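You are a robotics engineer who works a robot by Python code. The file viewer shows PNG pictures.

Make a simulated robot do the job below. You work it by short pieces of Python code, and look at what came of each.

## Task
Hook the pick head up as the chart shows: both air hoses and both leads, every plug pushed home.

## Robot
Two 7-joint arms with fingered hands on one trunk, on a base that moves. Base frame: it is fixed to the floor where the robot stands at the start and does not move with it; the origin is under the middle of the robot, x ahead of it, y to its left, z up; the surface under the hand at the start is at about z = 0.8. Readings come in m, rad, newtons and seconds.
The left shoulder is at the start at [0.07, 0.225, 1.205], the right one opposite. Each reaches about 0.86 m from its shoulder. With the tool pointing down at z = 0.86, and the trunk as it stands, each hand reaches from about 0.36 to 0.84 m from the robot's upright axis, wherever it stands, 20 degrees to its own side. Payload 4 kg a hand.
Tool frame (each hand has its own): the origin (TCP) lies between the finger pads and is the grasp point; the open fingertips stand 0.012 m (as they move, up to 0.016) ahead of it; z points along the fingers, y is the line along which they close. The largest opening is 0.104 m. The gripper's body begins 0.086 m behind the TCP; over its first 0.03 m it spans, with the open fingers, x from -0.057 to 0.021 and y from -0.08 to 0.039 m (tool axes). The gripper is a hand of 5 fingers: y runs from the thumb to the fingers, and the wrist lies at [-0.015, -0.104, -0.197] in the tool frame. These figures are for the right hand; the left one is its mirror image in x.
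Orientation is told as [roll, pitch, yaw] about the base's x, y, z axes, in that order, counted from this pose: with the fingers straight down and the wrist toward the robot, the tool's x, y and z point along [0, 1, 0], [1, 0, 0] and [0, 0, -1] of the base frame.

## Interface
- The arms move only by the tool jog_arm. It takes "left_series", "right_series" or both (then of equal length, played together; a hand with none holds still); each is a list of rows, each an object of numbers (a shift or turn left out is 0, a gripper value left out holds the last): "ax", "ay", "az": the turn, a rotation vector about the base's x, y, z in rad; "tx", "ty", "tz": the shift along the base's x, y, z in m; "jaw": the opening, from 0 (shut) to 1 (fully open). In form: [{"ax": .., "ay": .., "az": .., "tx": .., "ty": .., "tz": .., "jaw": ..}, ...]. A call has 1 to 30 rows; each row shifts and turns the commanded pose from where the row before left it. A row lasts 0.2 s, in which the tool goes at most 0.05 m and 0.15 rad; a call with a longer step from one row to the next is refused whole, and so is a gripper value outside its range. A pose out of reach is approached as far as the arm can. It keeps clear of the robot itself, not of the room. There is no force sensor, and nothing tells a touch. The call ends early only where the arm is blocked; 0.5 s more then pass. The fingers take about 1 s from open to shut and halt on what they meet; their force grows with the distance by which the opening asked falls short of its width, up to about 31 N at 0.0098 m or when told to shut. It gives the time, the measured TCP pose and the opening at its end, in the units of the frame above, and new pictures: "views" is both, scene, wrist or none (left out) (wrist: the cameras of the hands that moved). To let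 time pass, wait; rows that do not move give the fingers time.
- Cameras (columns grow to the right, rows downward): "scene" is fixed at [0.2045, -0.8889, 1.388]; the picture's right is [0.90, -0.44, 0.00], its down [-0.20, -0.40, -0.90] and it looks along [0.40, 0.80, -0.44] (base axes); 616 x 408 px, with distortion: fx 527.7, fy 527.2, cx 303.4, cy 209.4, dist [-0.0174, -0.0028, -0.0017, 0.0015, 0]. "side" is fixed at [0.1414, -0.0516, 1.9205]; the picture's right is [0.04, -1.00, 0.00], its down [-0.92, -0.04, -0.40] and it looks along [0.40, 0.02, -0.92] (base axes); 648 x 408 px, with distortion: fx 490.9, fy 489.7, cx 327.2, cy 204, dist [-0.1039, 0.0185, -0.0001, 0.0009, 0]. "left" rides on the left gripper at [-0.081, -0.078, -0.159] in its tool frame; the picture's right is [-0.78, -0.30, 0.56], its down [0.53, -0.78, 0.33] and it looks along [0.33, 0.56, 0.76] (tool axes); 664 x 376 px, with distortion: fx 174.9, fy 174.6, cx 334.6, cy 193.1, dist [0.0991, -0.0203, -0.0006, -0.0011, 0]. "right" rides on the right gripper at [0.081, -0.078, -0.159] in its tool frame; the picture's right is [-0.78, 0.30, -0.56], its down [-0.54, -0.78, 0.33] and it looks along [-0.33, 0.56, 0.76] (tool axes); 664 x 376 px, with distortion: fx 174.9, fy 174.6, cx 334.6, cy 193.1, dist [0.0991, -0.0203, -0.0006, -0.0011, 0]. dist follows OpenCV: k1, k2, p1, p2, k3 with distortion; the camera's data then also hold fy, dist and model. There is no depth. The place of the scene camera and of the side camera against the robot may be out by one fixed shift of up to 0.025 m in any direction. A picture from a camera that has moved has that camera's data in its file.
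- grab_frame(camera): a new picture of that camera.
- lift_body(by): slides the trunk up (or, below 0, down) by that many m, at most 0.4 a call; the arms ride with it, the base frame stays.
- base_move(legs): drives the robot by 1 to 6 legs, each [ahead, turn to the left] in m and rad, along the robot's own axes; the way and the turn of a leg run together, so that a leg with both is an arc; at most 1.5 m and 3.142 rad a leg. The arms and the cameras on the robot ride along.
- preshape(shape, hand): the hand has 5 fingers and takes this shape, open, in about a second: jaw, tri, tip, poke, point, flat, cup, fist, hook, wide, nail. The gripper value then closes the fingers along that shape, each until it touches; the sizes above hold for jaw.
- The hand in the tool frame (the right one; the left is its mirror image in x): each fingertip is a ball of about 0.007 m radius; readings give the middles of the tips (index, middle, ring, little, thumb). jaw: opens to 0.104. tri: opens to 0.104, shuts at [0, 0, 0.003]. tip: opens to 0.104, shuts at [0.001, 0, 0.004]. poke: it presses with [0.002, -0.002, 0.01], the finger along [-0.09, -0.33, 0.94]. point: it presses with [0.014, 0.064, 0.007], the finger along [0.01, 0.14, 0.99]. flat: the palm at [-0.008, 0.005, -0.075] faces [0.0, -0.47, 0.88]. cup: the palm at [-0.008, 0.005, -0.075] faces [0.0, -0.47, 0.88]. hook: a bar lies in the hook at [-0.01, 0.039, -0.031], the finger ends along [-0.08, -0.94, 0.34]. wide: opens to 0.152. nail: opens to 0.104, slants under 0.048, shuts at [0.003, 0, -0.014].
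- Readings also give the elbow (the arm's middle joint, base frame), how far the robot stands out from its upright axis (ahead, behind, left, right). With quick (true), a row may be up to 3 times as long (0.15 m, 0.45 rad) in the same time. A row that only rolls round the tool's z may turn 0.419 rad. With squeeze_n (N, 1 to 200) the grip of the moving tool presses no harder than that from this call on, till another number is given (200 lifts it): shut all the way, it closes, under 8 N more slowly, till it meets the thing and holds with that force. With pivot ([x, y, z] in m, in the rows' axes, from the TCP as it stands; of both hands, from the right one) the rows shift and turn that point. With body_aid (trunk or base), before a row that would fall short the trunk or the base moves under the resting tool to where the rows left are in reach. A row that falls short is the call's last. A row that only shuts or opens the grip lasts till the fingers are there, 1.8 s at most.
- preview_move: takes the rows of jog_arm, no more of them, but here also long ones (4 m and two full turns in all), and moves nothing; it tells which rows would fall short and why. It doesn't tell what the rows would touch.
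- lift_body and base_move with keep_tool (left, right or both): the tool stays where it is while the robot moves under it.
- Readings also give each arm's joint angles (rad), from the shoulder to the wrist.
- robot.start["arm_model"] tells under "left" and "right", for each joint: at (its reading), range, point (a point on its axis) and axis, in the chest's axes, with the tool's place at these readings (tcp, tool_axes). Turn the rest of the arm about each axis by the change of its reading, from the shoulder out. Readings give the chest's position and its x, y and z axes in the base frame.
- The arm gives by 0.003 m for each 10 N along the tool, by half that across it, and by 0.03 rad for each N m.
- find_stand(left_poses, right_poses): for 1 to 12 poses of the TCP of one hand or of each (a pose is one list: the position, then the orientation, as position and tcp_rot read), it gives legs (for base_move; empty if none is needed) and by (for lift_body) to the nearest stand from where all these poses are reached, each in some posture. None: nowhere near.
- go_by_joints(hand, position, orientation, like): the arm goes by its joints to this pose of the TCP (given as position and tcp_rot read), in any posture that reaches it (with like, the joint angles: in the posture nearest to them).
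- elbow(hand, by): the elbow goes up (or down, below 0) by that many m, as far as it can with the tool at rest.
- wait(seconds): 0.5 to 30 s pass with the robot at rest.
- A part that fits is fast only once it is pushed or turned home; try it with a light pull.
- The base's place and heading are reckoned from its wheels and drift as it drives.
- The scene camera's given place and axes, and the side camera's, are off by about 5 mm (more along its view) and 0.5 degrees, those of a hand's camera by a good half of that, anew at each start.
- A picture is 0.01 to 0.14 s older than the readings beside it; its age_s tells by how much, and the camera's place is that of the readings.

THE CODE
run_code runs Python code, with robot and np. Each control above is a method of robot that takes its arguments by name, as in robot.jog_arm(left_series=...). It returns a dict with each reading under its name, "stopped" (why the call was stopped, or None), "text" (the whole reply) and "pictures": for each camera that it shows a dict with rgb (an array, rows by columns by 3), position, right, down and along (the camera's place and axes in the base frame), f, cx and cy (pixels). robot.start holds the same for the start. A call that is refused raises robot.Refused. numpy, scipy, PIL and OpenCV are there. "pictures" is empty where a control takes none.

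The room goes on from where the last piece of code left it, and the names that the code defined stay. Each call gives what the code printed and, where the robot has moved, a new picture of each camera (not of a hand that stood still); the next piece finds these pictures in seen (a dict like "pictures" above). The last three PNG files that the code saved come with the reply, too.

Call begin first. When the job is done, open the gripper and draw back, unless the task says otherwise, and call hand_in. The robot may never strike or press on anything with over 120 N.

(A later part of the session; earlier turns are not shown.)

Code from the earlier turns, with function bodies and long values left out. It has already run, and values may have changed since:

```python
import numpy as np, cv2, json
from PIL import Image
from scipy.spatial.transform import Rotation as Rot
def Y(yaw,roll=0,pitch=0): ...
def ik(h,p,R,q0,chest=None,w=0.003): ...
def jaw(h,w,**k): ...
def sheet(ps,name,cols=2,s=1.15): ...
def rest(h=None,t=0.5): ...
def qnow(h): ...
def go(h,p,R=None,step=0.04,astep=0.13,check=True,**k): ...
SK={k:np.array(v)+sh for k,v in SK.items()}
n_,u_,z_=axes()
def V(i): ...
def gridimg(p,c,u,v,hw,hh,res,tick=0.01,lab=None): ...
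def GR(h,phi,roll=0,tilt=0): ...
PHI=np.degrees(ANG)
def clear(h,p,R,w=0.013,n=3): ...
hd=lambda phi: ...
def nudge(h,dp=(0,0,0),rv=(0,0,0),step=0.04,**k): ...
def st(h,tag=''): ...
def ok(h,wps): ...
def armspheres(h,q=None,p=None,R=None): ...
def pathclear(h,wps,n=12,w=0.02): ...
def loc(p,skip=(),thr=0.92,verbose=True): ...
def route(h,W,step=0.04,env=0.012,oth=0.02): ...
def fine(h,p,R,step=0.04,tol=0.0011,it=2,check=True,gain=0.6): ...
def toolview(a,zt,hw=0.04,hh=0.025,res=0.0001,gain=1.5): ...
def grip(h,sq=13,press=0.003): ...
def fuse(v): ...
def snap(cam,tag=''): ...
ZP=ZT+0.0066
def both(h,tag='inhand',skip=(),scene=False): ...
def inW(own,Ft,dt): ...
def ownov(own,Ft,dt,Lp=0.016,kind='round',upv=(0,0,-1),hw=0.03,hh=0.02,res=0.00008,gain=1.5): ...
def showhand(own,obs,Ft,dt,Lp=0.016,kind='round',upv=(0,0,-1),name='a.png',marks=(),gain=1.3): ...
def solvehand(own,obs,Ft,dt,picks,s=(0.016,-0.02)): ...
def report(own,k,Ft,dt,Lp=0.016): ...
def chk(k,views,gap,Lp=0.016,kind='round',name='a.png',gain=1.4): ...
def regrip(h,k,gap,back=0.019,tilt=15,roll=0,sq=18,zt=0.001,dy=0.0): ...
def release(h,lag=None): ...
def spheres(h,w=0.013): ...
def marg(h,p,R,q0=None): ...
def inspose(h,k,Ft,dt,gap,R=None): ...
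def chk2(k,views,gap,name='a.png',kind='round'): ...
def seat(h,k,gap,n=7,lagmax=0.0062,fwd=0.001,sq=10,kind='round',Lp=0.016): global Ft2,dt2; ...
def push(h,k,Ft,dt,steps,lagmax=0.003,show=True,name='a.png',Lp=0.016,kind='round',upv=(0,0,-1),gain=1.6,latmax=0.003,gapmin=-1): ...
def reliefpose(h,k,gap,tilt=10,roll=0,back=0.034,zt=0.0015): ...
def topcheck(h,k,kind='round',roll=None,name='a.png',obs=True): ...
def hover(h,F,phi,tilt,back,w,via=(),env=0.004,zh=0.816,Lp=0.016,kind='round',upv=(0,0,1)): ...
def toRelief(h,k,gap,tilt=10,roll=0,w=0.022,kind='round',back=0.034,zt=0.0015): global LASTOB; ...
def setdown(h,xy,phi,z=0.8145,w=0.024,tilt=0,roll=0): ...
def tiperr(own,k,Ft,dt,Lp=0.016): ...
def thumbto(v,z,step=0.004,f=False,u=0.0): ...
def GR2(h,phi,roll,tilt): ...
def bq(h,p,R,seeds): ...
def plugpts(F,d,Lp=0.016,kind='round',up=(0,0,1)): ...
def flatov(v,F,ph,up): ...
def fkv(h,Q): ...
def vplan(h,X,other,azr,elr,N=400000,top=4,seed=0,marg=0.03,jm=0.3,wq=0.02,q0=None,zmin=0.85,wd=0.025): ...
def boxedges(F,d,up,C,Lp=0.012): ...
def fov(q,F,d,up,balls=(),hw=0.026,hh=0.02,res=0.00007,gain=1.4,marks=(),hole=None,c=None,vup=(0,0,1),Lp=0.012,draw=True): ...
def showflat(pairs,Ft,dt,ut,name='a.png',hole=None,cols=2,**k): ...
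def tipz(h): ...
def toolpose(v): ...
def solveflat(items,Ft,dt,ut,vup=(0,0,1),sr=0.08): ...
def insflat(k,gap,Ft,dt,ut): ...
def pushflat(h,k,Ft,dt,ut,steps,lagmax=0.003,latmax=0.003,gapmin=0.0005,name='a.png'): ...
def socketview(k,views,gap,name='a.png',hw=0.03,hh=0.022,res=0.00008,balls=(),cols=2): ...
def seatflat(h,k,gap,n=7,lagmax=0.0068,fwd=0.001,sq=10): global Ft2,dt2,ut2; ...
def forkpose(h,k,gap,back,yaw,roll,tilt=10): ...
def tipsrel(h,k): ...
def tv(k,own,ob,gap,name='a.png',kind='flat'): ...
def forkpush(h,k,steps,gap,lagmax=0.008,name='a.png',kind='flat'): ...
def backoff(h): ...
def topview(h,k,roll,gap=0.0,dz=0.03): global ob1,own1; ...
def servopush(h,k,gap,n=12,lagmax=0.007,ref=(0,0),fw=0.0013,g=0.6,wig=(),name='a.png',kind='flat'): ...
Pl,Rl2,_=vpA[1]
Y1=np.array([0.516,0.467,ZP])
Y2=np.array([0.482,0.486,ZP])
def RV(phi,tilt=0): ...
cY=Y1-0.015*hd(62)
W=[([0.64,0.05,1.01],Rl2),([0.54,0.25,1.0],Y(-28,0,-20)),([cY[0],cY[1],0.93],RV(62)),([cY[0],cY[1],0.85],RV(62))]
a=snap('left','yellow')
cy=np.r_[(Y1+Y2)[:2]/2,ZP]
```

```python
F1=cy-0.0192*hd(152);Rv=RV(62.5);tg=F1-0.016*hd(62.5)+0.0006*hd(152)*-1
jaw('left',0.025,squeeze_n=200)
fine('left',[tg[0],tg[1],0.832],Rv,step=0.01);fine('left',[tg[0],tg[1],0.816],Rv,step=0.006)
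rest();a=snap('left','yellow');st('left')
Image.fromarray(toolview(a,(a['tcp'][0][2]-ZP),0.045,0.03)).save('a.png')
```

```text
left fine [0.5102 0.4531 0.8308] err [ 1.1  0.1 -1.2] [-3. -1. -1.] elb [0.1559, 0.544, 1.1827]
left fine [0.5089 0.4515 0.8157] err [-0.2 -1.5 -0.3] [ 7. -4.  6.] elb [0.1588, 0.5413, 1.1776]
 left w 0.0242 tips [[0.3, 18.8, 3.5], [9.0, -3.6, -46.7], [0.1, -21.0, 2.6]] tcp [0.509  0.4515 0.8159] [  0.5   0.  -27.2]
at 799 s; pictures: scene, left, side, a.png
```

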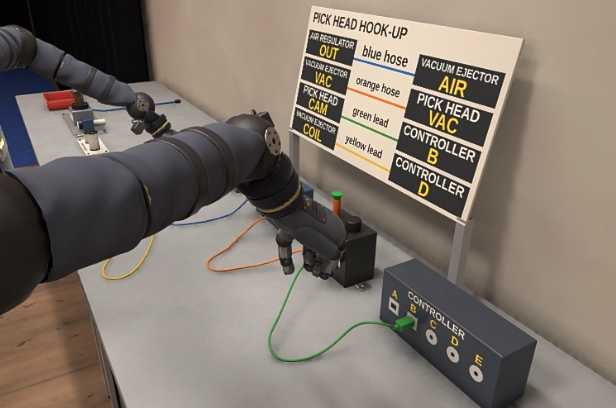

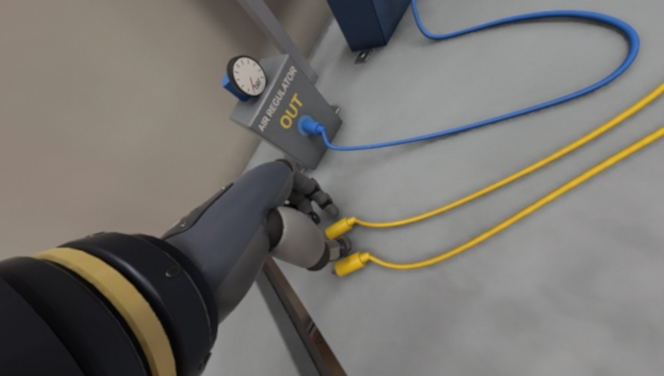

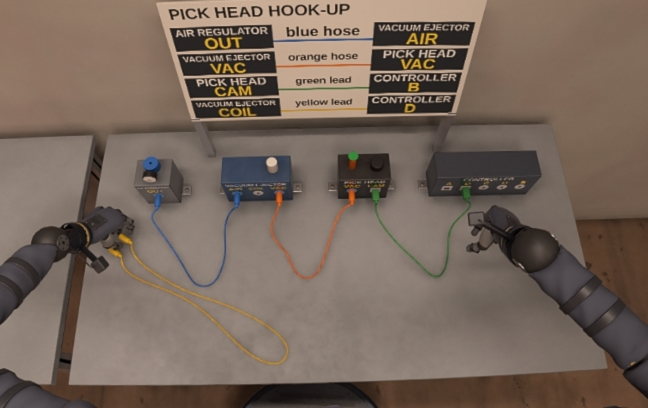

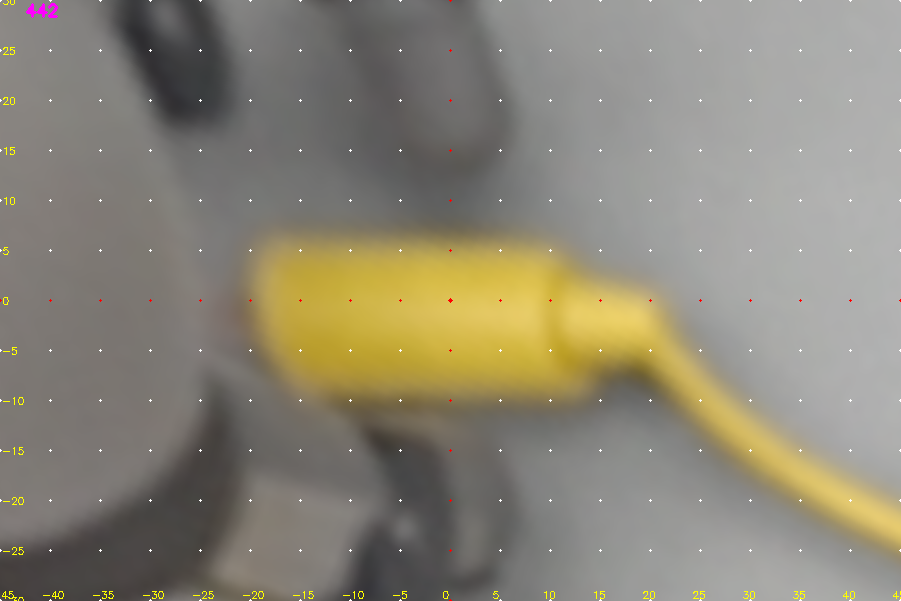

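```python
grip('left',sq=9)
W=[([0.49,0.42,0.90],RV(62)),([0.43,0.29,0.97],RV(58)),([0.385,0.12,1.0],RV(45)),([0.385,-0.04,0.95],RV(32)),([0.40,-0.105,0.86],RV(28))]
de,do=pathclear('left',W);print(de,do,ok('left',W+[([0.40,-0.105,0.812],RV(28))]));assert do>0.03
ims=[]
for p_,R_ in W:
    go('left',p_,R_,step=0.025,astep=0.1,quiet=True);st('left');print(qnow('left'));ims.append(snap('scene'))
a=snap('left','yellow')
sheet(ims[1:],'b.png',2,1)
Image.fromarray(toolview(a,0.004,0.045,0.03)).save('a.png')
```

```text
contact cmd 0.8100 left w 0.0244 tips [[0.3, 18.8, 3.5], [9.0, -3.6, -46.7], [0.1, -21.0, 2.6]] tcp [0.5084 0.4526 0.8131] [  0.5  -0.1 -27.2]
4N left w 0.013 tips [[-0.5, 13.4, 3.9], [9.0, -3.6, -46.7], [-0.5, -13.2, 3.1]] tcp [0.5088 0.4527 0.8132] [  0.5  -0.1 -27.2]
press left w 0.0073 tips [[-0.9, 12.5, 3.9], [8.2, -3.8, -51.1], [-0.1, -12.9, 2.8]] tcp [0.509 0.453 0.812] [  0.4  -0.4 -27. ]
sq left w 0.0091 tips [[-0.8, 11.1, 3.7], [7.7, -2.8, -56.9], [0.5, -12.4, 2.8]] tcp [0.5092 0.4528 0.8116] [  0.3  -0.4 -27.1]
lifted left w 0.0091 tips [[-0.8, 11.1, 3.7], [8.7, -1.6, -57.5], [0.5, -12.4, 2.8]] tcp [0.5088 0.4561 0.8276] [  0.4  -0.2 -27.2]
0.015 0.18 ok
 left w 0.0091 tips [[-0.8, 11.1, 3.7], [8.7, -1.6, -57.5], [0.5, -12.4, 2.8]] tcp [0.4892 0.4211 0.9009] [  0.3   0.1 -27.7]
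[ 1.527  1.487 -1.848  1.785  1.663 -0.625 -0.279]
 left w 0.0092 tips [[-0.8, 11.1, 3.7], [7.8, -2.1, -59.1], [-0.9, -11.5, 2.8]] tcp [0.4265 0.2888 0.9691] [  0.5  -0.1 -31.8]
[ 1.585  1.518 -1.714  2.271  1.319 -0.841  0.271]
 left w 0.0087 tips [[-0.8, 11.1, 3.7], [7.8, -2.1, -59.1], [-0.1, -12.6, 3.6]] tcp [0.3869 0.1209 0.9999] [  0.3   0.1 -44.8]
[ 1.588  1.073 -1.623  2.456  1.134 -1.028  0.721]
 left w 0.0087 tips [[-0.8, 11.1, 3.7], [7.8, -2.1, -59.1], [-0.1, -12.6, 3.6]] tcp [ 0.383  -0.0408  0.9523] [  0.3  -0.1 -57.9]
[ 1.466  0.49  -1.658  2.21   0.941 -1.054  0.853]
 left w 0.0086 tips [[-0.8, 11.1, 3.7], [7.8, -2.1, -59.1], [-0.1, -12.6, 3.6]] tcp [ 0.3989 -0.1063  0.8612] [  0.5  -0.2 -61.9]
[ 1.302  0.283 -1.773  1.922  0.764 -0.911  0.806]
at 814 s; pictures: scene, left, side, b.png, a.png
```

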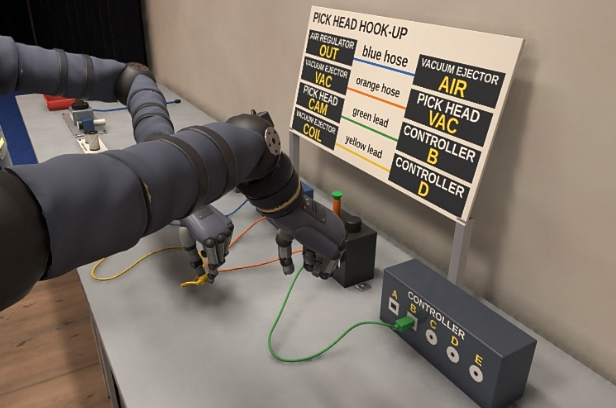

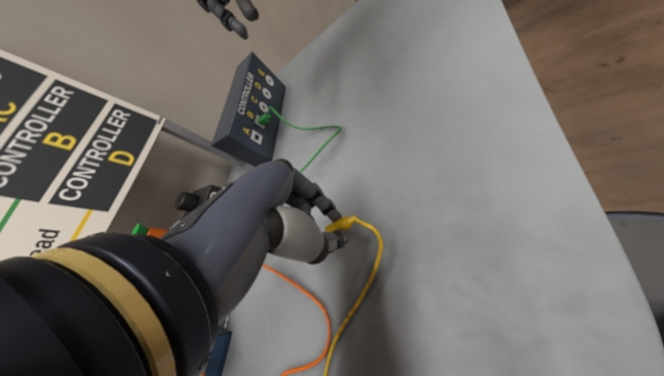

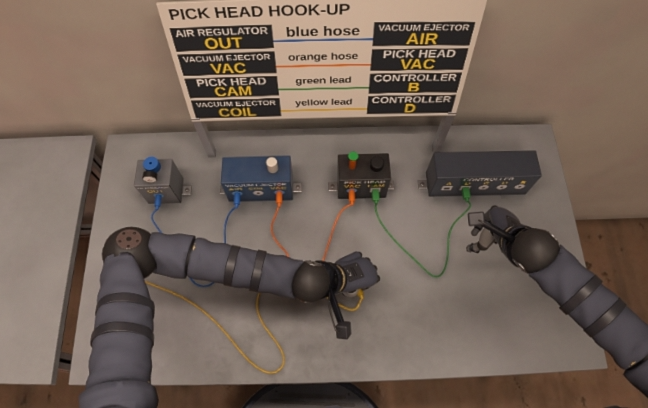

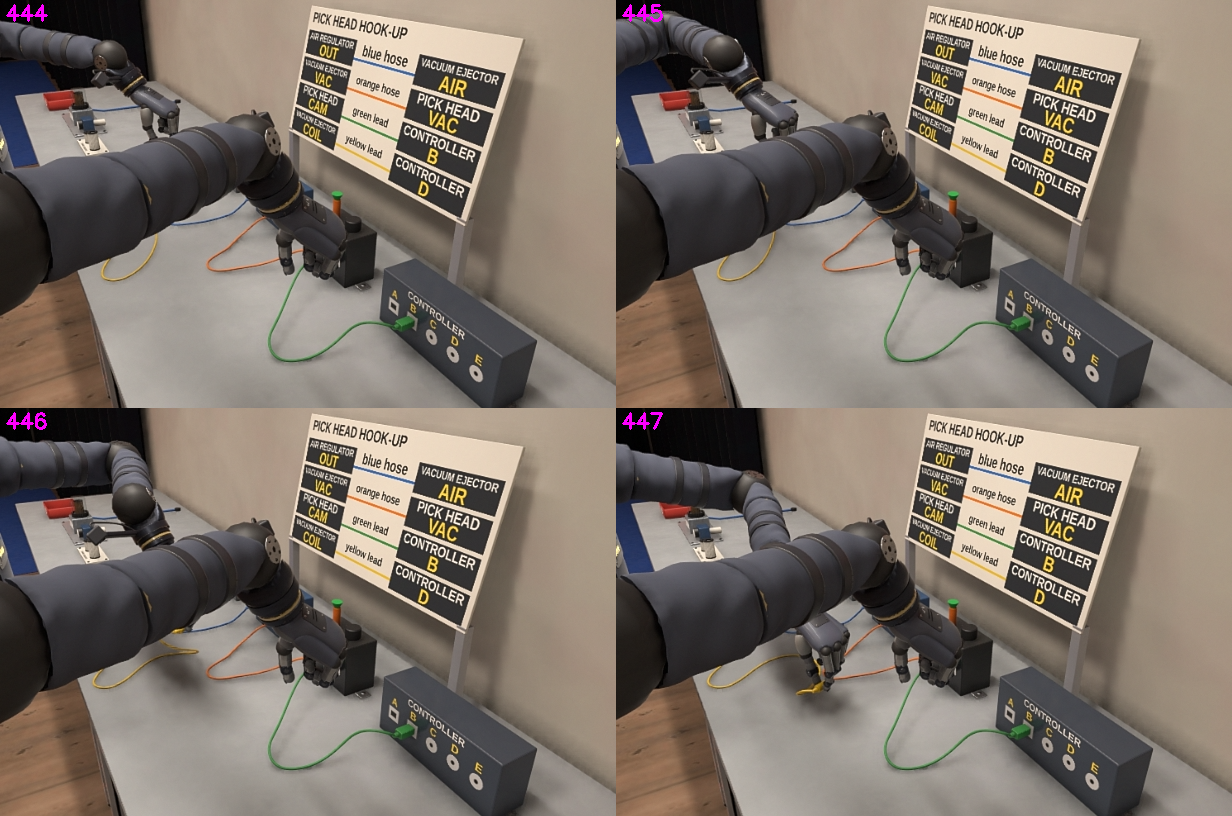

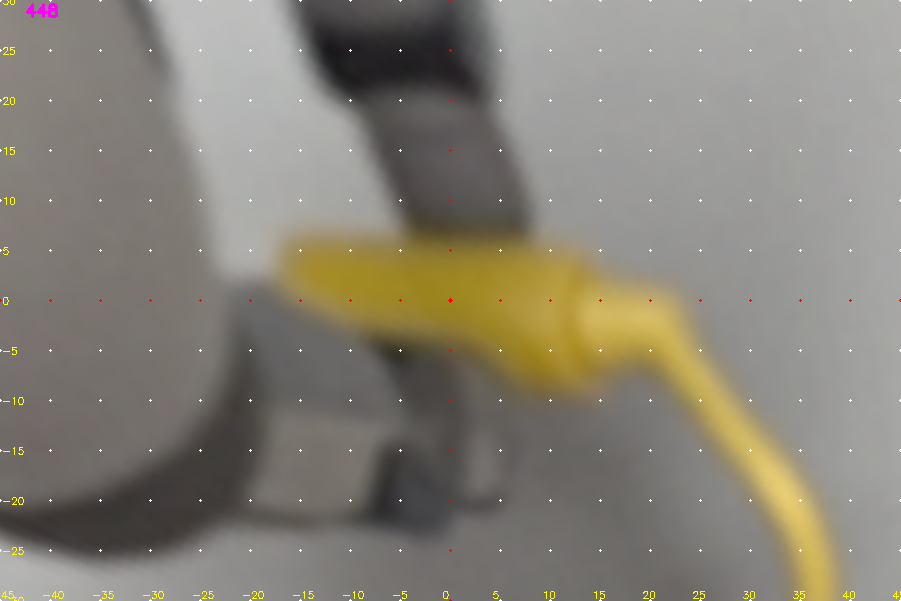

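```python
W=[([0.335,-0.17,0.855],RV(15)),([0.33,-0.205,0.835],RV(25)),([0.405,-0.155,0.826],RV(35))]
de,do=pathclear('left',W);t=ok('left',W+[([0.405,-0.155,0.812],RV(35))]);print(de,do,t);assert do>0.03 and t=='ok'
for p_,R_ in W:
    go('left',p_,R_,step=0.02,astep=0.1,quiet=True);st('left');print(qnow('left'))
fine('left',[0.405,-0.155,0.8135],RV(35),step=0.006)
jaw('left',0.025,squeeze_n=200);nudge('left',[0,0,0.025],step=0.01);rest(t=1)
a=snap('left','yellow');loc(a)
sheet([gridimg(V(a['id']),[0.405,-0.155,ZP],hd(35),hd(125),0.06,0.045,0.00014,0.005)],'a.png',1,1)
```

```text
0.013 0.132 ok
 left w 0.0084 tips [[-0.8, 11.1, 3.7], [7.8, -2.1, -59.1], [-0.1, -12.6, 3.6]] tcp [ 0.3339 -0.1723  0.8566] [  0.5   0.1 -74.8]
[ 1.288  0.075 -1.805  1.866  0.806 -0.894  0.719]
 left w 0.0084 tips [[-0.8, 11.1, 3.7], [7.8, -2.1, -59.1], [-0.1, -12.6, 3.6]] tcp [ 0.3291 -0.2054  0.8357] [  0.3  -0.2 -65. ]
[ 1.157 -0.028 -1.78   1.773  0.628 -1.025  0.894]
 left w 0.0084 tips [[-0.8, 11.1, 3.7], [7.8, -2.1, -59.1], [-0.1, -12.6, 3.6]] tcp [ 0.4049 -0.1548  0.8272] [  0.1  -0.1 -54.7]
[ 1.155  0.124 -1.73   1.742  0.627 -0.993  0.901]
left fine [ 0.4046 -0.1546  0.8143] err [-0.4  0.4  0.8] [ 1. -4.  5.] elb [0.3697, 0.2433, 1.0653]
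loc 449 [('D', [0.7, -1.6]), ('E', [0.6, -1.7]), ('C', [0.8, -1.0]), ('A', [0.3, -1.8])] [ 0.3  0.   0.6 -0.6 -2.4  0.6]
at 823 s; pictures: scene, left, side, a.png
```

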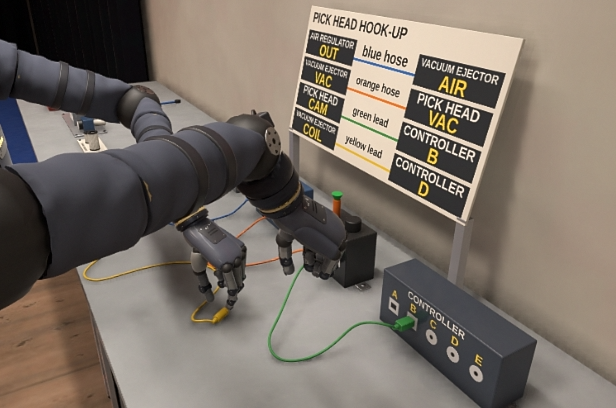

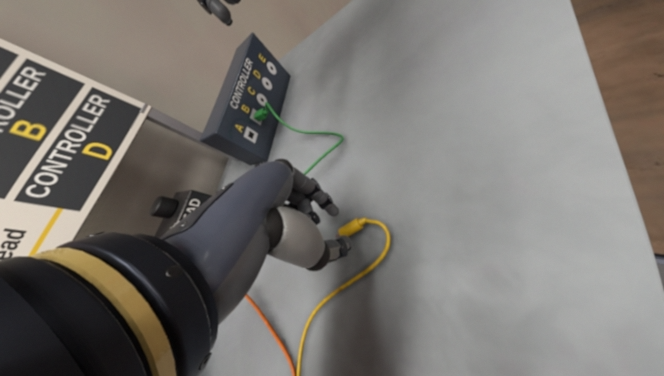

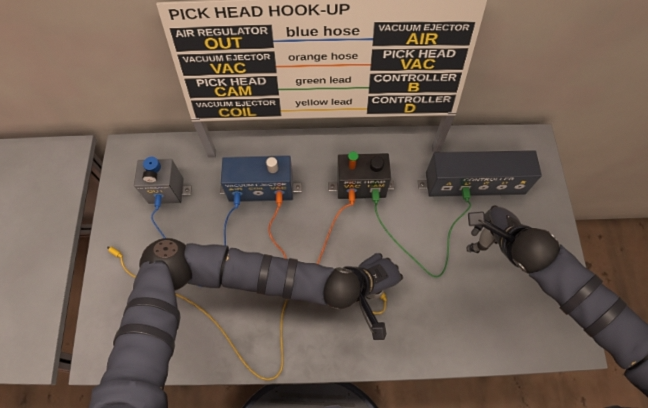

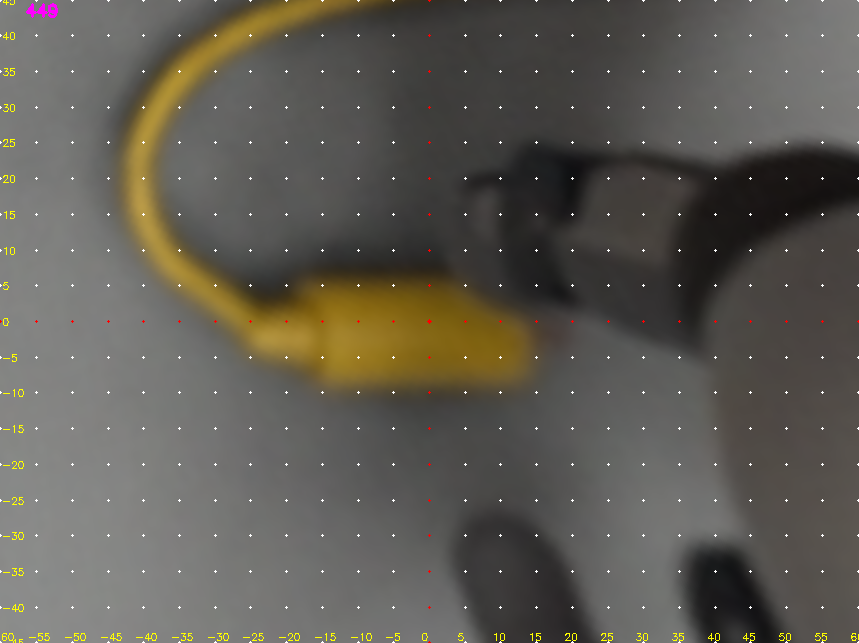

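```python
route('left',[([0.42,-0.10,0.93],RV(40)),([0.50,0.12,1.02],Y(-30,5,-25))],env=0.01)
Fy=np.array([0.405,-0.155,ZP])+0.013*hd(35)-0.002*hd(125)
Rd=GR('right',PHI,15,6);pd=SK['D']-0.017*n_-0.003*Rd[:,2]
qd,e=ik('right',pd,Rd,np.array([1.5,0.9,-1.82,1.4,1.22,-1.26,2.14]));print(qd.round(2),e,clear('right',pd,Rd,0.013))
tg,Rk=hover('right',Fy,35,6,0.017,0.025,via=[([0.43,-0.22,0.92],GR('right',50,5,8))])
```

```text
route left 0.025 0.14 ok
left at [ 0.4203 -0.1007  0.929 ] [ -0.1  -0.1 -50. ] err mm [ 0.3 -0.7 -1. ] mrad [-1.  0. -0.] elb [0.3851, 0.2996, 1.1361] w 0.0235
left at [0.499  0.12   1.0204] [  4.9 -25.  -30.3] err mm [-1.   0.   0.4] mrad [-1.  1. -6.] elb [0.2407, 0.4993, 1.159] w 0.0235
[ 1.44  0.78 -1.83  0.99  1.26 -1.21  1.87] 5.299485107906359e-05 [(6.8, 'ctl', 'th3'), (35.8, 'table', 'idx'), (87.3, 'board', 'cam')]
tg [ 0.4026 -0.1591  0.8124] [(-0.9, 'table', 'idx'), (212.5, 'ph', 'idx3'), (230.9, 'cup', 'cam'), (234.8, 'phk', 'kn')]
ok
route right 0.032 0.143 ok
right at [ 0.4299 -0.2218  0.9167] [  8.1   4.8 -39.3] err mm [-0.1 -1.8 -3.3] mrad [-0. -3. -0.] elb [0.2657, -0.4895, 1.2097] w 0.0252
right at [ 0.4018 -0.1586  0.8786] [  6.   -0.1 -55.5] err mm [-0.8  0.5 -1.4] mrad [-1.  0. -8.] elb [0.3548, -0.3894, 1.1606] w 0.0252
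right at [ 0.4037 -0.1625  0.8445] [  6.1  -0.2 -55.2] err mm [ 1.1 -3.4 -0.5] mrad [-1. -4. -4.] elb [0.348, -0.3879, 1.1403] w 0.0252
[ 1.372  0.569 -2.     2.215  0.754 -1.824  2.766]
right fine [ 0.4025 -0.1596  0.8321] err [-0.1 -0.5  0.1] [2. 0. 2.] elb [0.3526, -0.3811, 1.1394]
right fine [ 0.4025 -0.1601  0.8169] err [-0.1 -1.   0.9] [1. 2. 2.] elb [0.3506, -0.3835, 1.1263]
 right w 0.0252 tips [[0.4, 19.6, 4.2], [-8.3, -3.7, -47.3], [-0.2, -20.9, 3.6]] tcp [ 0.4026 -0.1602  0.8169] [  6.    0.1 -54.9]
at 835 s; pictures: scene, right, left, side, a.png
```

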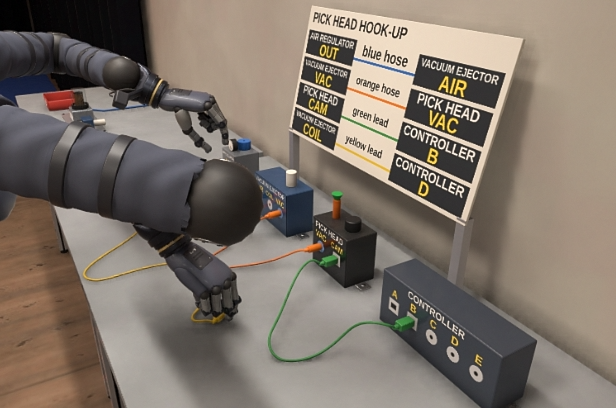

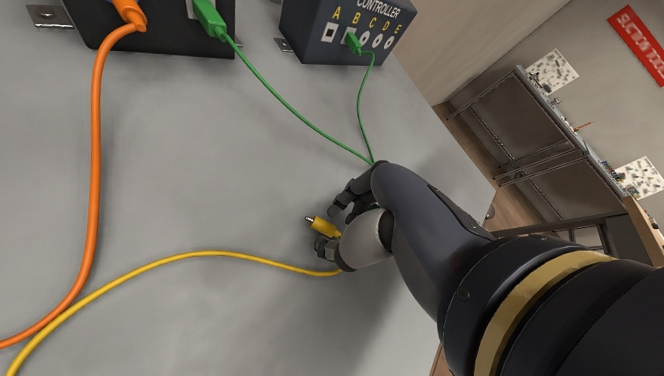

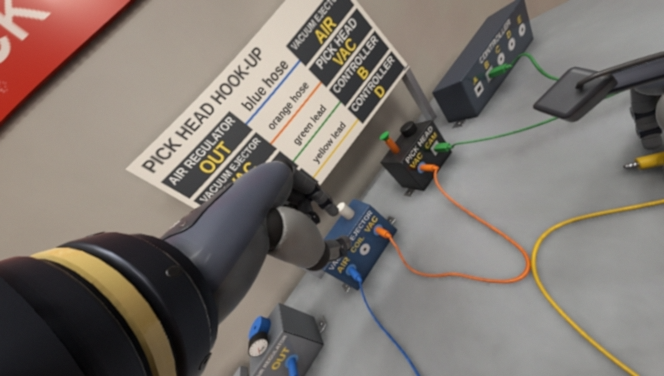

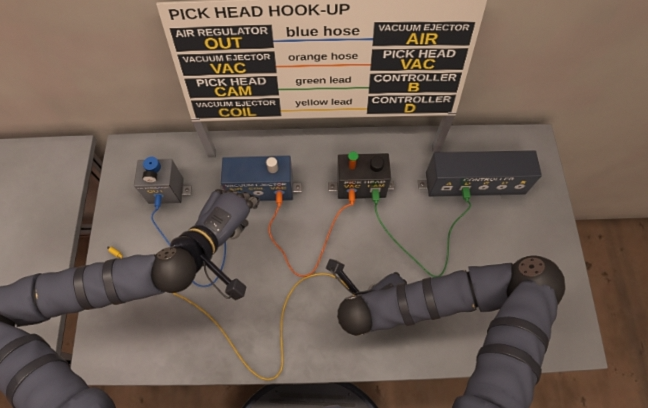

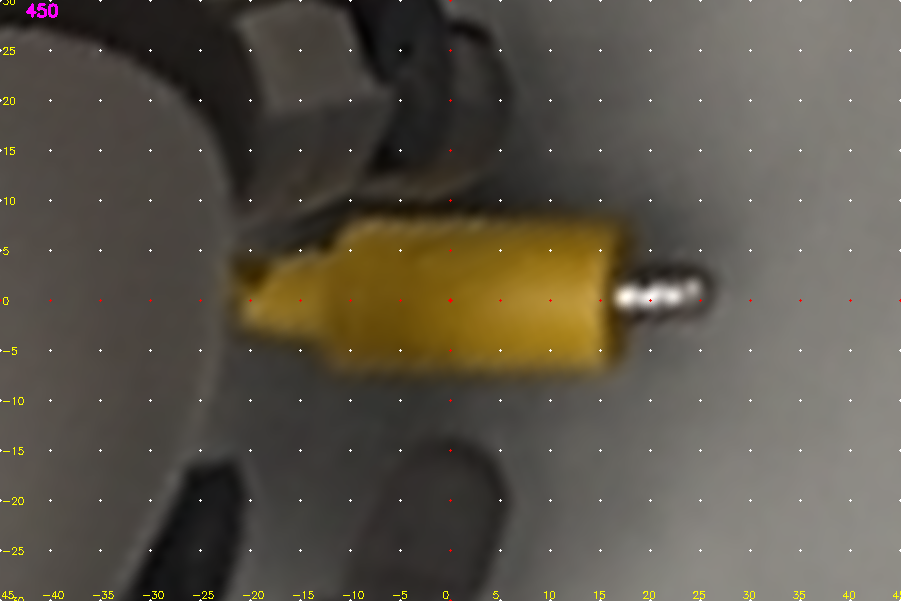

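```python
grip('right',sq=9)
W=[([0.385,-0.24,0.86],GR('right',30,8,6)),([0.41,-0.39,0.865],GR('right',15,12,6)),([0.49,-0.455,0.865],GR('right',PHI,15,6)),([0.585,-0.453,0.858],GR('right',PHI,15,6))]
de,do=pathclear('right',W);t=ok('right',W);print(de,do,t);assert do>0.03 and t=='ok'
for p_,R_ in W:
    go('right',p_,R_,step=0.02,astep=0.1,quiet=True);st('right');print(qnow('right'))
Rf=forkpose('right','D',0.002,0.039,-11,9);qf,e=ik('right',Rf[0],Rf[1],qd)
oth=np.r_[armspheres('right',qd),armspheres('right',qf),armspheres('right')]
vpA=vplan('left',SK['D']-0.015*n_,oth,(105,140),(10,40),q0=np.array([1.32,-0.15,-1.78,1.26,0.01,-1.37,1.44]))
```

```text
contact cmd 0.8085 right w 0.0256 tips [[0.4, 19.6, 4.2], [-8.3, -3.7, -47.3], [0.2, -19.7, 2.9]] tcp [ 0.4041 -0.1606  0.8117] [  6.    0.2 -54.8]
4N right w 0.0158 tips [[1.1, 14.6, 4.5], [-8.3, -3.7, -47.3], [0.6, -16.2, 3.0]] tcp [ 0.4023 -0.1582  0.8123] [  6.1   0.3 -55. ]
press right w 0.0113 tips [[0.7, 12.0, 4.1], [-9.3, -4.1, -50.4], [0.0, -12.6, 2.2]] tcp [ 0.4025 -0.1596  0.8107] [  6.1  -0.1 -55.1]
sq right w 0.0113 tips [[0.8, 10.1, 3.7], [-9.5, -3.4, -56.3], [0.8, -11.9, 1.8]] tcp [ 0.4033 -0.1603  0.8104] [  6.1  -0.2 -55. ]
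lifted right w 0.011 tips [[0.8, 10.1, 3.7], [-9.2, -1.7, -58.2], [-0.5, -12.8, 1.7]] tcp [ 0.4029 -0.1602  0.8267] [  5.9   0.1 -54.9]
0.014 0.163 ok
 right w 0.0109 tips [[0.8, 10.1, 3.7], [-9.2, -1.7, -58.2], [-0.5, -12.8, 1.7]] tcp [ 0.3863 -0.2414  0.8608] [  6.1   7.8 -59.4]
[ 1.473  0.948 -2.018  2.36   0.784 -1.632  2.62 ]
 right w 0.0091 tips [[0.8, 10.1, 3.7], [-9.2, -1.7, -58.2], [0.7, -11.8, 3.0]] tcp [ 0.41   -0.3921  0.865 ] [  6.1  11.7 -73.5]
[ 1.471  1.361 -1.95   2.157  0.85  -1.386  2.306]
 right w 0.0091 tips [[0.8, 10.1, 3.7], [-9.2, -1.7, -58.2], [0.7, -11.8, 3.0]] tcp [ 0.4902 -0.4543  0.8655] [  6.5  14.8 -84.2]
[ 1.494  1.267 -1.864  1.763  1.068 -1.314  2.162]
 right w 0.0091 tips [[0.8, 10.1, 3.7], [-9.2, -1.7, -58.2], [0.7, -11.8, 3.0]] tcp [ 0.5843 -0.454   0.857 ] [  6.2  15.  -84.3]
[ 1.431  0.991 -1.801  1.342  1.157 -1.257  2.018]
0 [ 0.683 -0.21   0.957] [ 31. -50. -50.] dist 0.306 az 124 el 21 uv 596 87 [ 1.24 -0.15 -1.85  1.02 -0.52 -0.87  1.72]
1 [ 0.416 -0.322  0.906] [ 155.   79. -130.] dist 0.306 az 111 el 19 uv 589 53 [ 0.85 -0.14 -1.27  1.07  1.73 -0.84  2.06]
2 [ 0.728 -0.214  1.011] [ 52. -37. -81.] dist 0.340 az 110 el 25 uv 566 45 [ 1.04 -0.15 -1.09  0.9  -0.31 -0.18  0.45]
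3 [ 0.59  -0.172  0.887] [  6. -42.  -9.] dist 0.326 az 138 el 17 uv 589 57 [ 0.77 -0.15 -1.39  1.26 -0.64 -1.26  1.44]
at 847 s; pictures: scene, right, side
```

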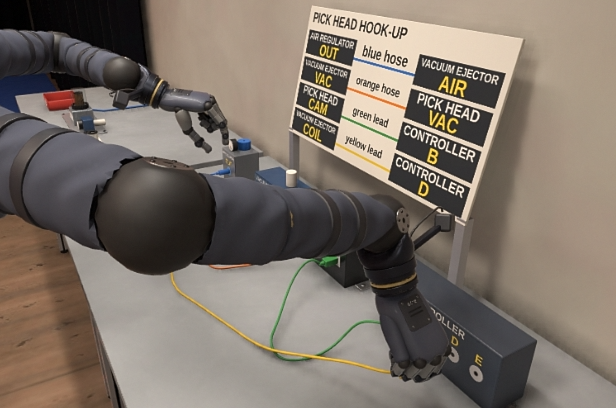

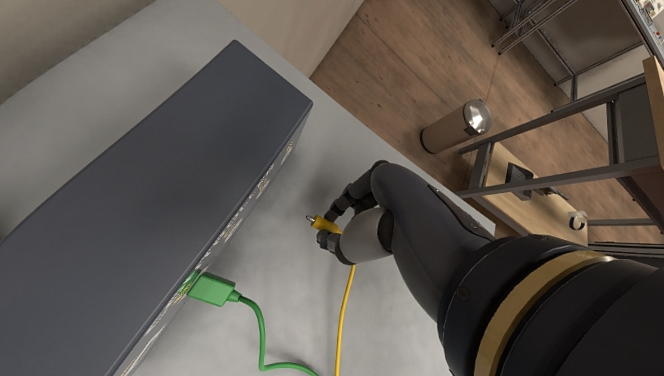

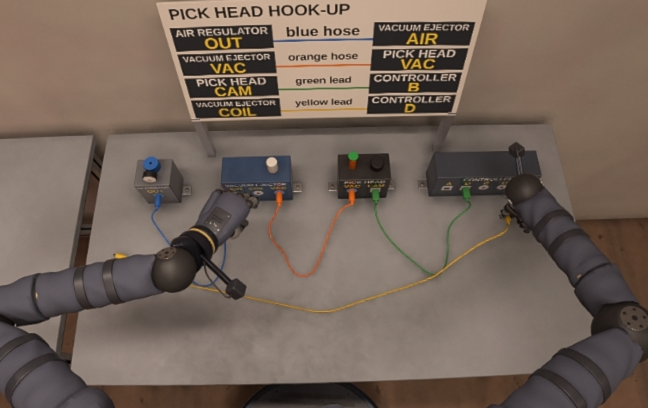

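```python
Rd=GR('right',PHI,15,6)
route('right',[([0.622,-0.485,0.856],Rd),([0.612,-0.452,0.854],Rd)],step=0.015,env=0.008)
Pl,Rl3,_=vpA[0]
route('left',[([0.60,-0.04,1.03],Y(-40,18,-40)),(Pl+[-0.015,0.02,0.045],Rl3),(Pl+[0,0,0.004],Rl3)],env=0.015);print(qnow('left'))
Ft=np.array([0.0165,-0.001,0.005]);dt=np.array([0.995,0,0.1])
own,ob=both('right');st('right')
showhand(own,[ob],Ft,dt,0.0098,marks=[SK['D']])
```

```text
route right 0.034 0.455 ok
right at [ 0.6218 -0.4843  0.855 ] [  6.2  15.1 -84.3] err mm [-0.2  0.7 -1. ] mrad [ 3. -0.  3.] elb [0.2864, -0.4712, 1.1647] w 0.0091
right at [ 0.6139 -0.4536  0.8561] [  6.4  14.8 -84.3] err mm [ 1.9 -1.6  2.1] mrad [-1. -4.  1.] elb [0.2873, -0.4773, 1.167] w 0.0091
route left 0.037 0.146 ok
left at [ 0.5999 -0.0402  1.0304] [ 18.  -39.9 -39.9] err mm [-0.1 -0.2  0.4] mrad [2. 1. 3.] elb [0.3557, 0.3578, 1.1074] w 0.0235
left at [ 0.6698 -0.1878  1.0009] [ 31.1 -49.5 -49.8] err mm [ 1.5  2.  -0.8] mrad [1. 3. 2.] elb [0.3718, 0.1996, 1.0678] w 0.0235
left at [ 0.6839 -0.2118  0.961 ] [ 31.  -49.4 -49.8] err mm [ 0.6 -2.   0.3] mrad [2. 4. 0.] elb [0.3595, 0.1653, 1.0563] w 0.0235
[ 1.093 -0.126 -1.548  1.04  -0.644 -0.771  1.48 ]
loc 452 [('D', [2.8, -0.5]), ('E', [3.1, -0.6]), ('C', [2.0, -0.5]), ('A', [1.4, -0.6])] [ 0.6  0.7  0.1  1.5 -1.   2.1]
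 right w 0.0091 tips [[0.8, 10.1, 3.7], [-9.2, -1.7, -58.2], [0.7, -11.8, 3.0]] tcp [ 0.6135 -0.4518  0.8551] [  6.3  15.  -84.3]
at 854 s; pictures: scene, right, left, side, a.png
```

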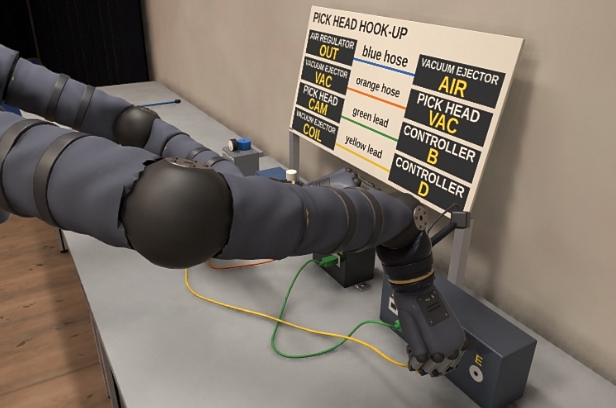

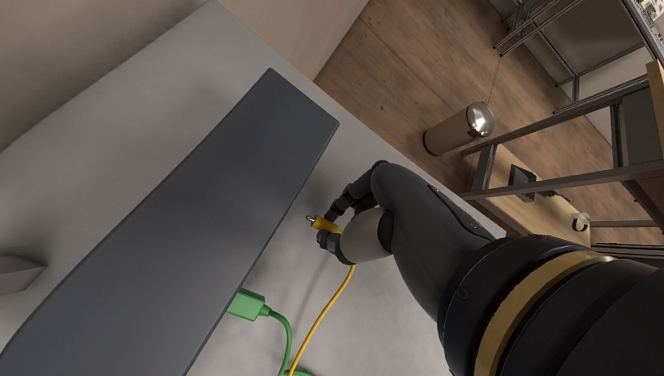

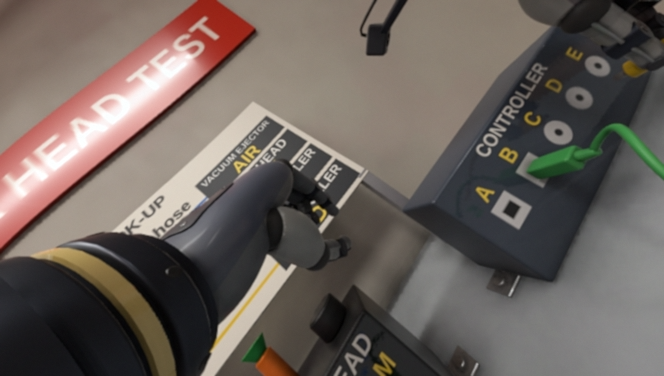

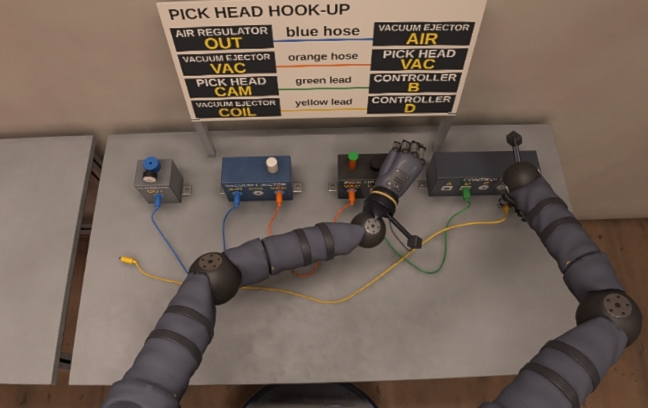

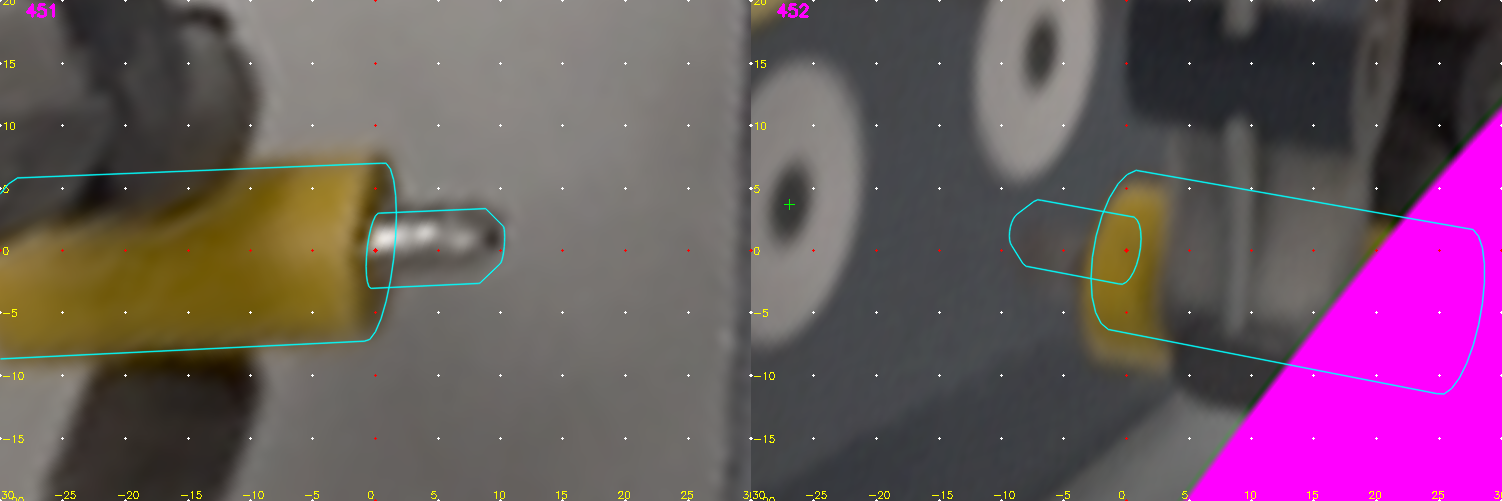

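```python
Ft,dt=solvehand(own,[ob],Ft,dt,[[(0.0,0.6),(0,0.5),(0,-0.1)],[(-0.3,-2.2),(-0.7,-1.8),(-0.5,-1.5)]],s=(0.008,0.0,-0.022))
p_,R_=inspose('right','D',Ft,dt,0.013);print(np.degrees(Rot.from_matrix(R_@Rd.T).as_rotvec()),clear('right',p_+0.013*n_,R_,0.013))
fine('right',p_,R_,step=0.008)
own,ob=both('right');LASTOB=ob;report(own,'D',Ft,dt,0.0098);st('right')
showhand(own,[ob],Ft,dt,0.0098,marks=[SK['D']],gain=1.6)
```

```text
Ft [16.2 -0.8  6.8] dt [ 0.992 -0.011  0.125] res [0.34 0.2  0.39 0.13 0.42 0.26 0.19 0.22 0.64 0.   0.57 0.24]
[ 0.054  -0.7861 -2.4417] [(6.7, 'ctl', 'th3'), (37.4, 'table', 'idx'), (90.6, 'board', 'cam')]
right fine [ 0.6339 -0.4529  0.8541] err [-0.1 -0.4  0.1] [-6.  2.  2.] elb [0.3005, -0.457, 1.1658]
loc 454 [('C', [1.3, -1.2]), ('A', [0.8, -1.2])] [ 0.6  0.3  0.6  0.2 -0.8  0.5]
tip rel socket (along,right,up) mm [-3.1  0.5 -0.5] dir (right,up) deg [-0.1 -0. ] shoulder gap 12.9
 right w 0.0091 tips [[0.8, 10.1, 3.7], [-9.2, -1.7, -58.2], [0.7, -11.8, 3.0]] tcp [ 0.6341 -0.4534  0.8539] [  6.9  14.6 -86.6]
at 856 s; pictures: scene, right, side, a.png
```

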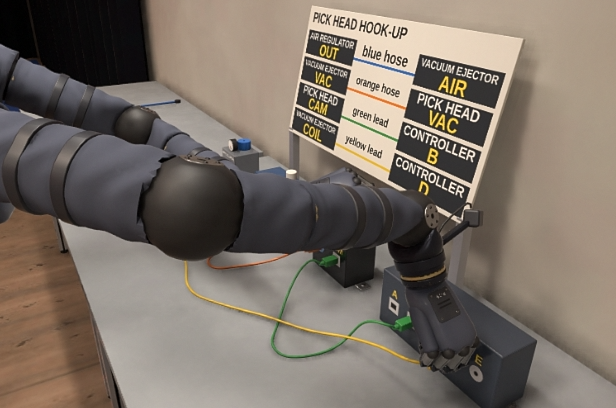

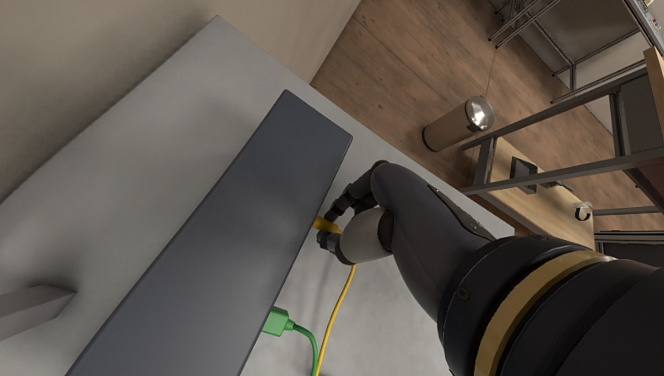

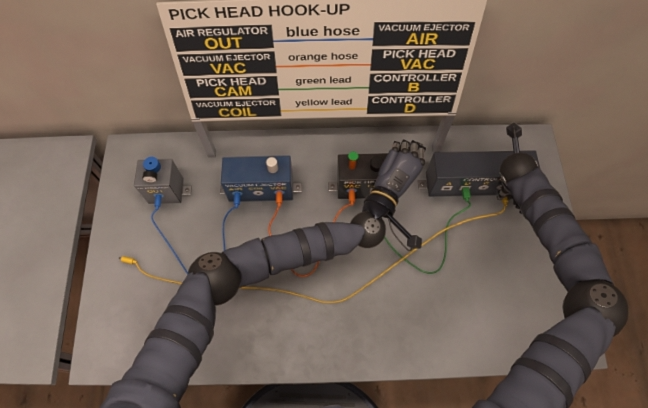

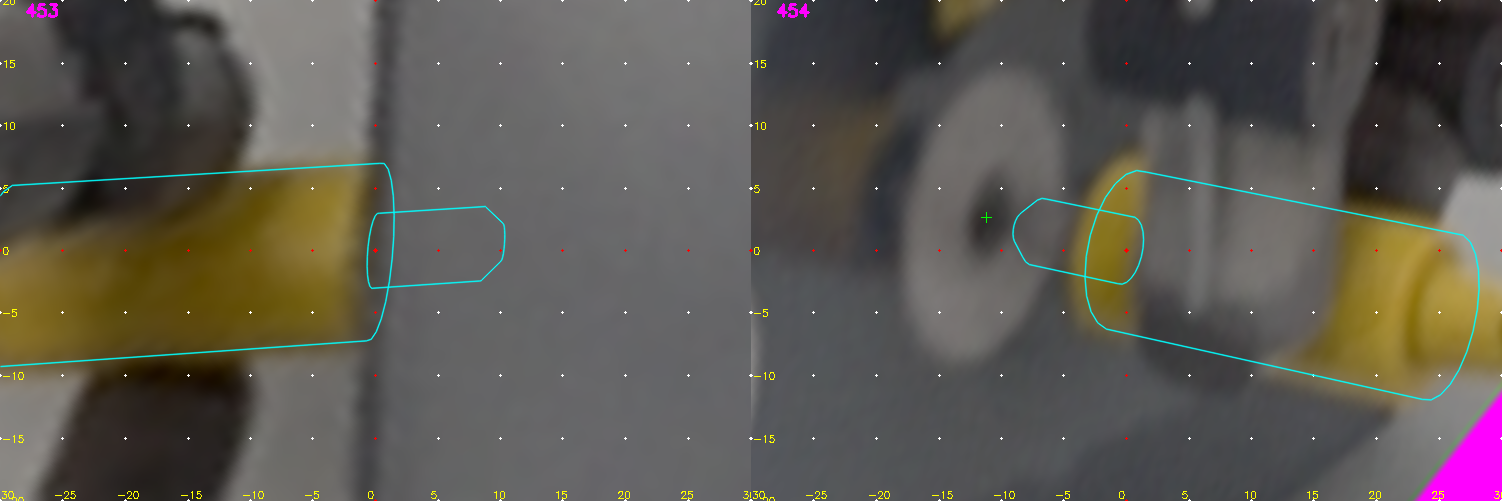

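```python
push('right','D',Ft,dt,[0.0015*n_-0.0004*u_]+[0.0015*n_]*7,lagmax=0.0032,Lp=0.0098,gain=1.9)
```

```text
gap 10.2 right 1.4 up 1.5 lag -1.3 rot [-6.  1.  2.] w 0.0091 [[0.8, 10.1, 3.7], [0.7, -11.8, 3.0]]
gap 9.6 right -0.1 up 1.0 lag -0.4 rot [-6.  2.  2.] w 0.009 [[0.8, 10.1, 3.7], [0.7, -11.8, 3.0]]
gap 8.6 right 1.6 up -1.9 lag 0.0 rot [-6.  2.  2.] w 0.009 [[0.8, 10.1, 3.7], [0.7, -11.8, 3.0]]
gap 7.9 right 1.8 up 0.7 lag 0.9 rot [-4.  0. -1.] w 0.009 [[0.8, 10.1, 3.7], [0.7, -11.8, 3.0]]
gap 6.0 right 2.0 up 1.9 lag 0.5 rot [-4.  0. -1.] w 0.0089 [[0.8, 10.1, 3.7], [-0.8, -11.6, 2.7]]
gap 6.8 right 1.4 up 0.8 lag 2.8 rot [-4.  2. -2.] w 0.0089 [[0.8, 10.1, 3.7], [-0.8, -11.6, 2.7]]
gap 4.6 right 2.1 up -0.5 lag 2.1 rot [-1.  3. -4.] w 0.009 [[0.8, 10.1, 3.7], [-0.8, -11.6, 2.7]]
gap 3.8 right 2.6 up 1.4 lag 2.8 rot [-1.  3. -4.] w 0.0091 [[0.8, 10.1, 3.7], [-2.2, -12.0, 3.2]]
at 860 s; pictures: scene, right, side, a.png
```

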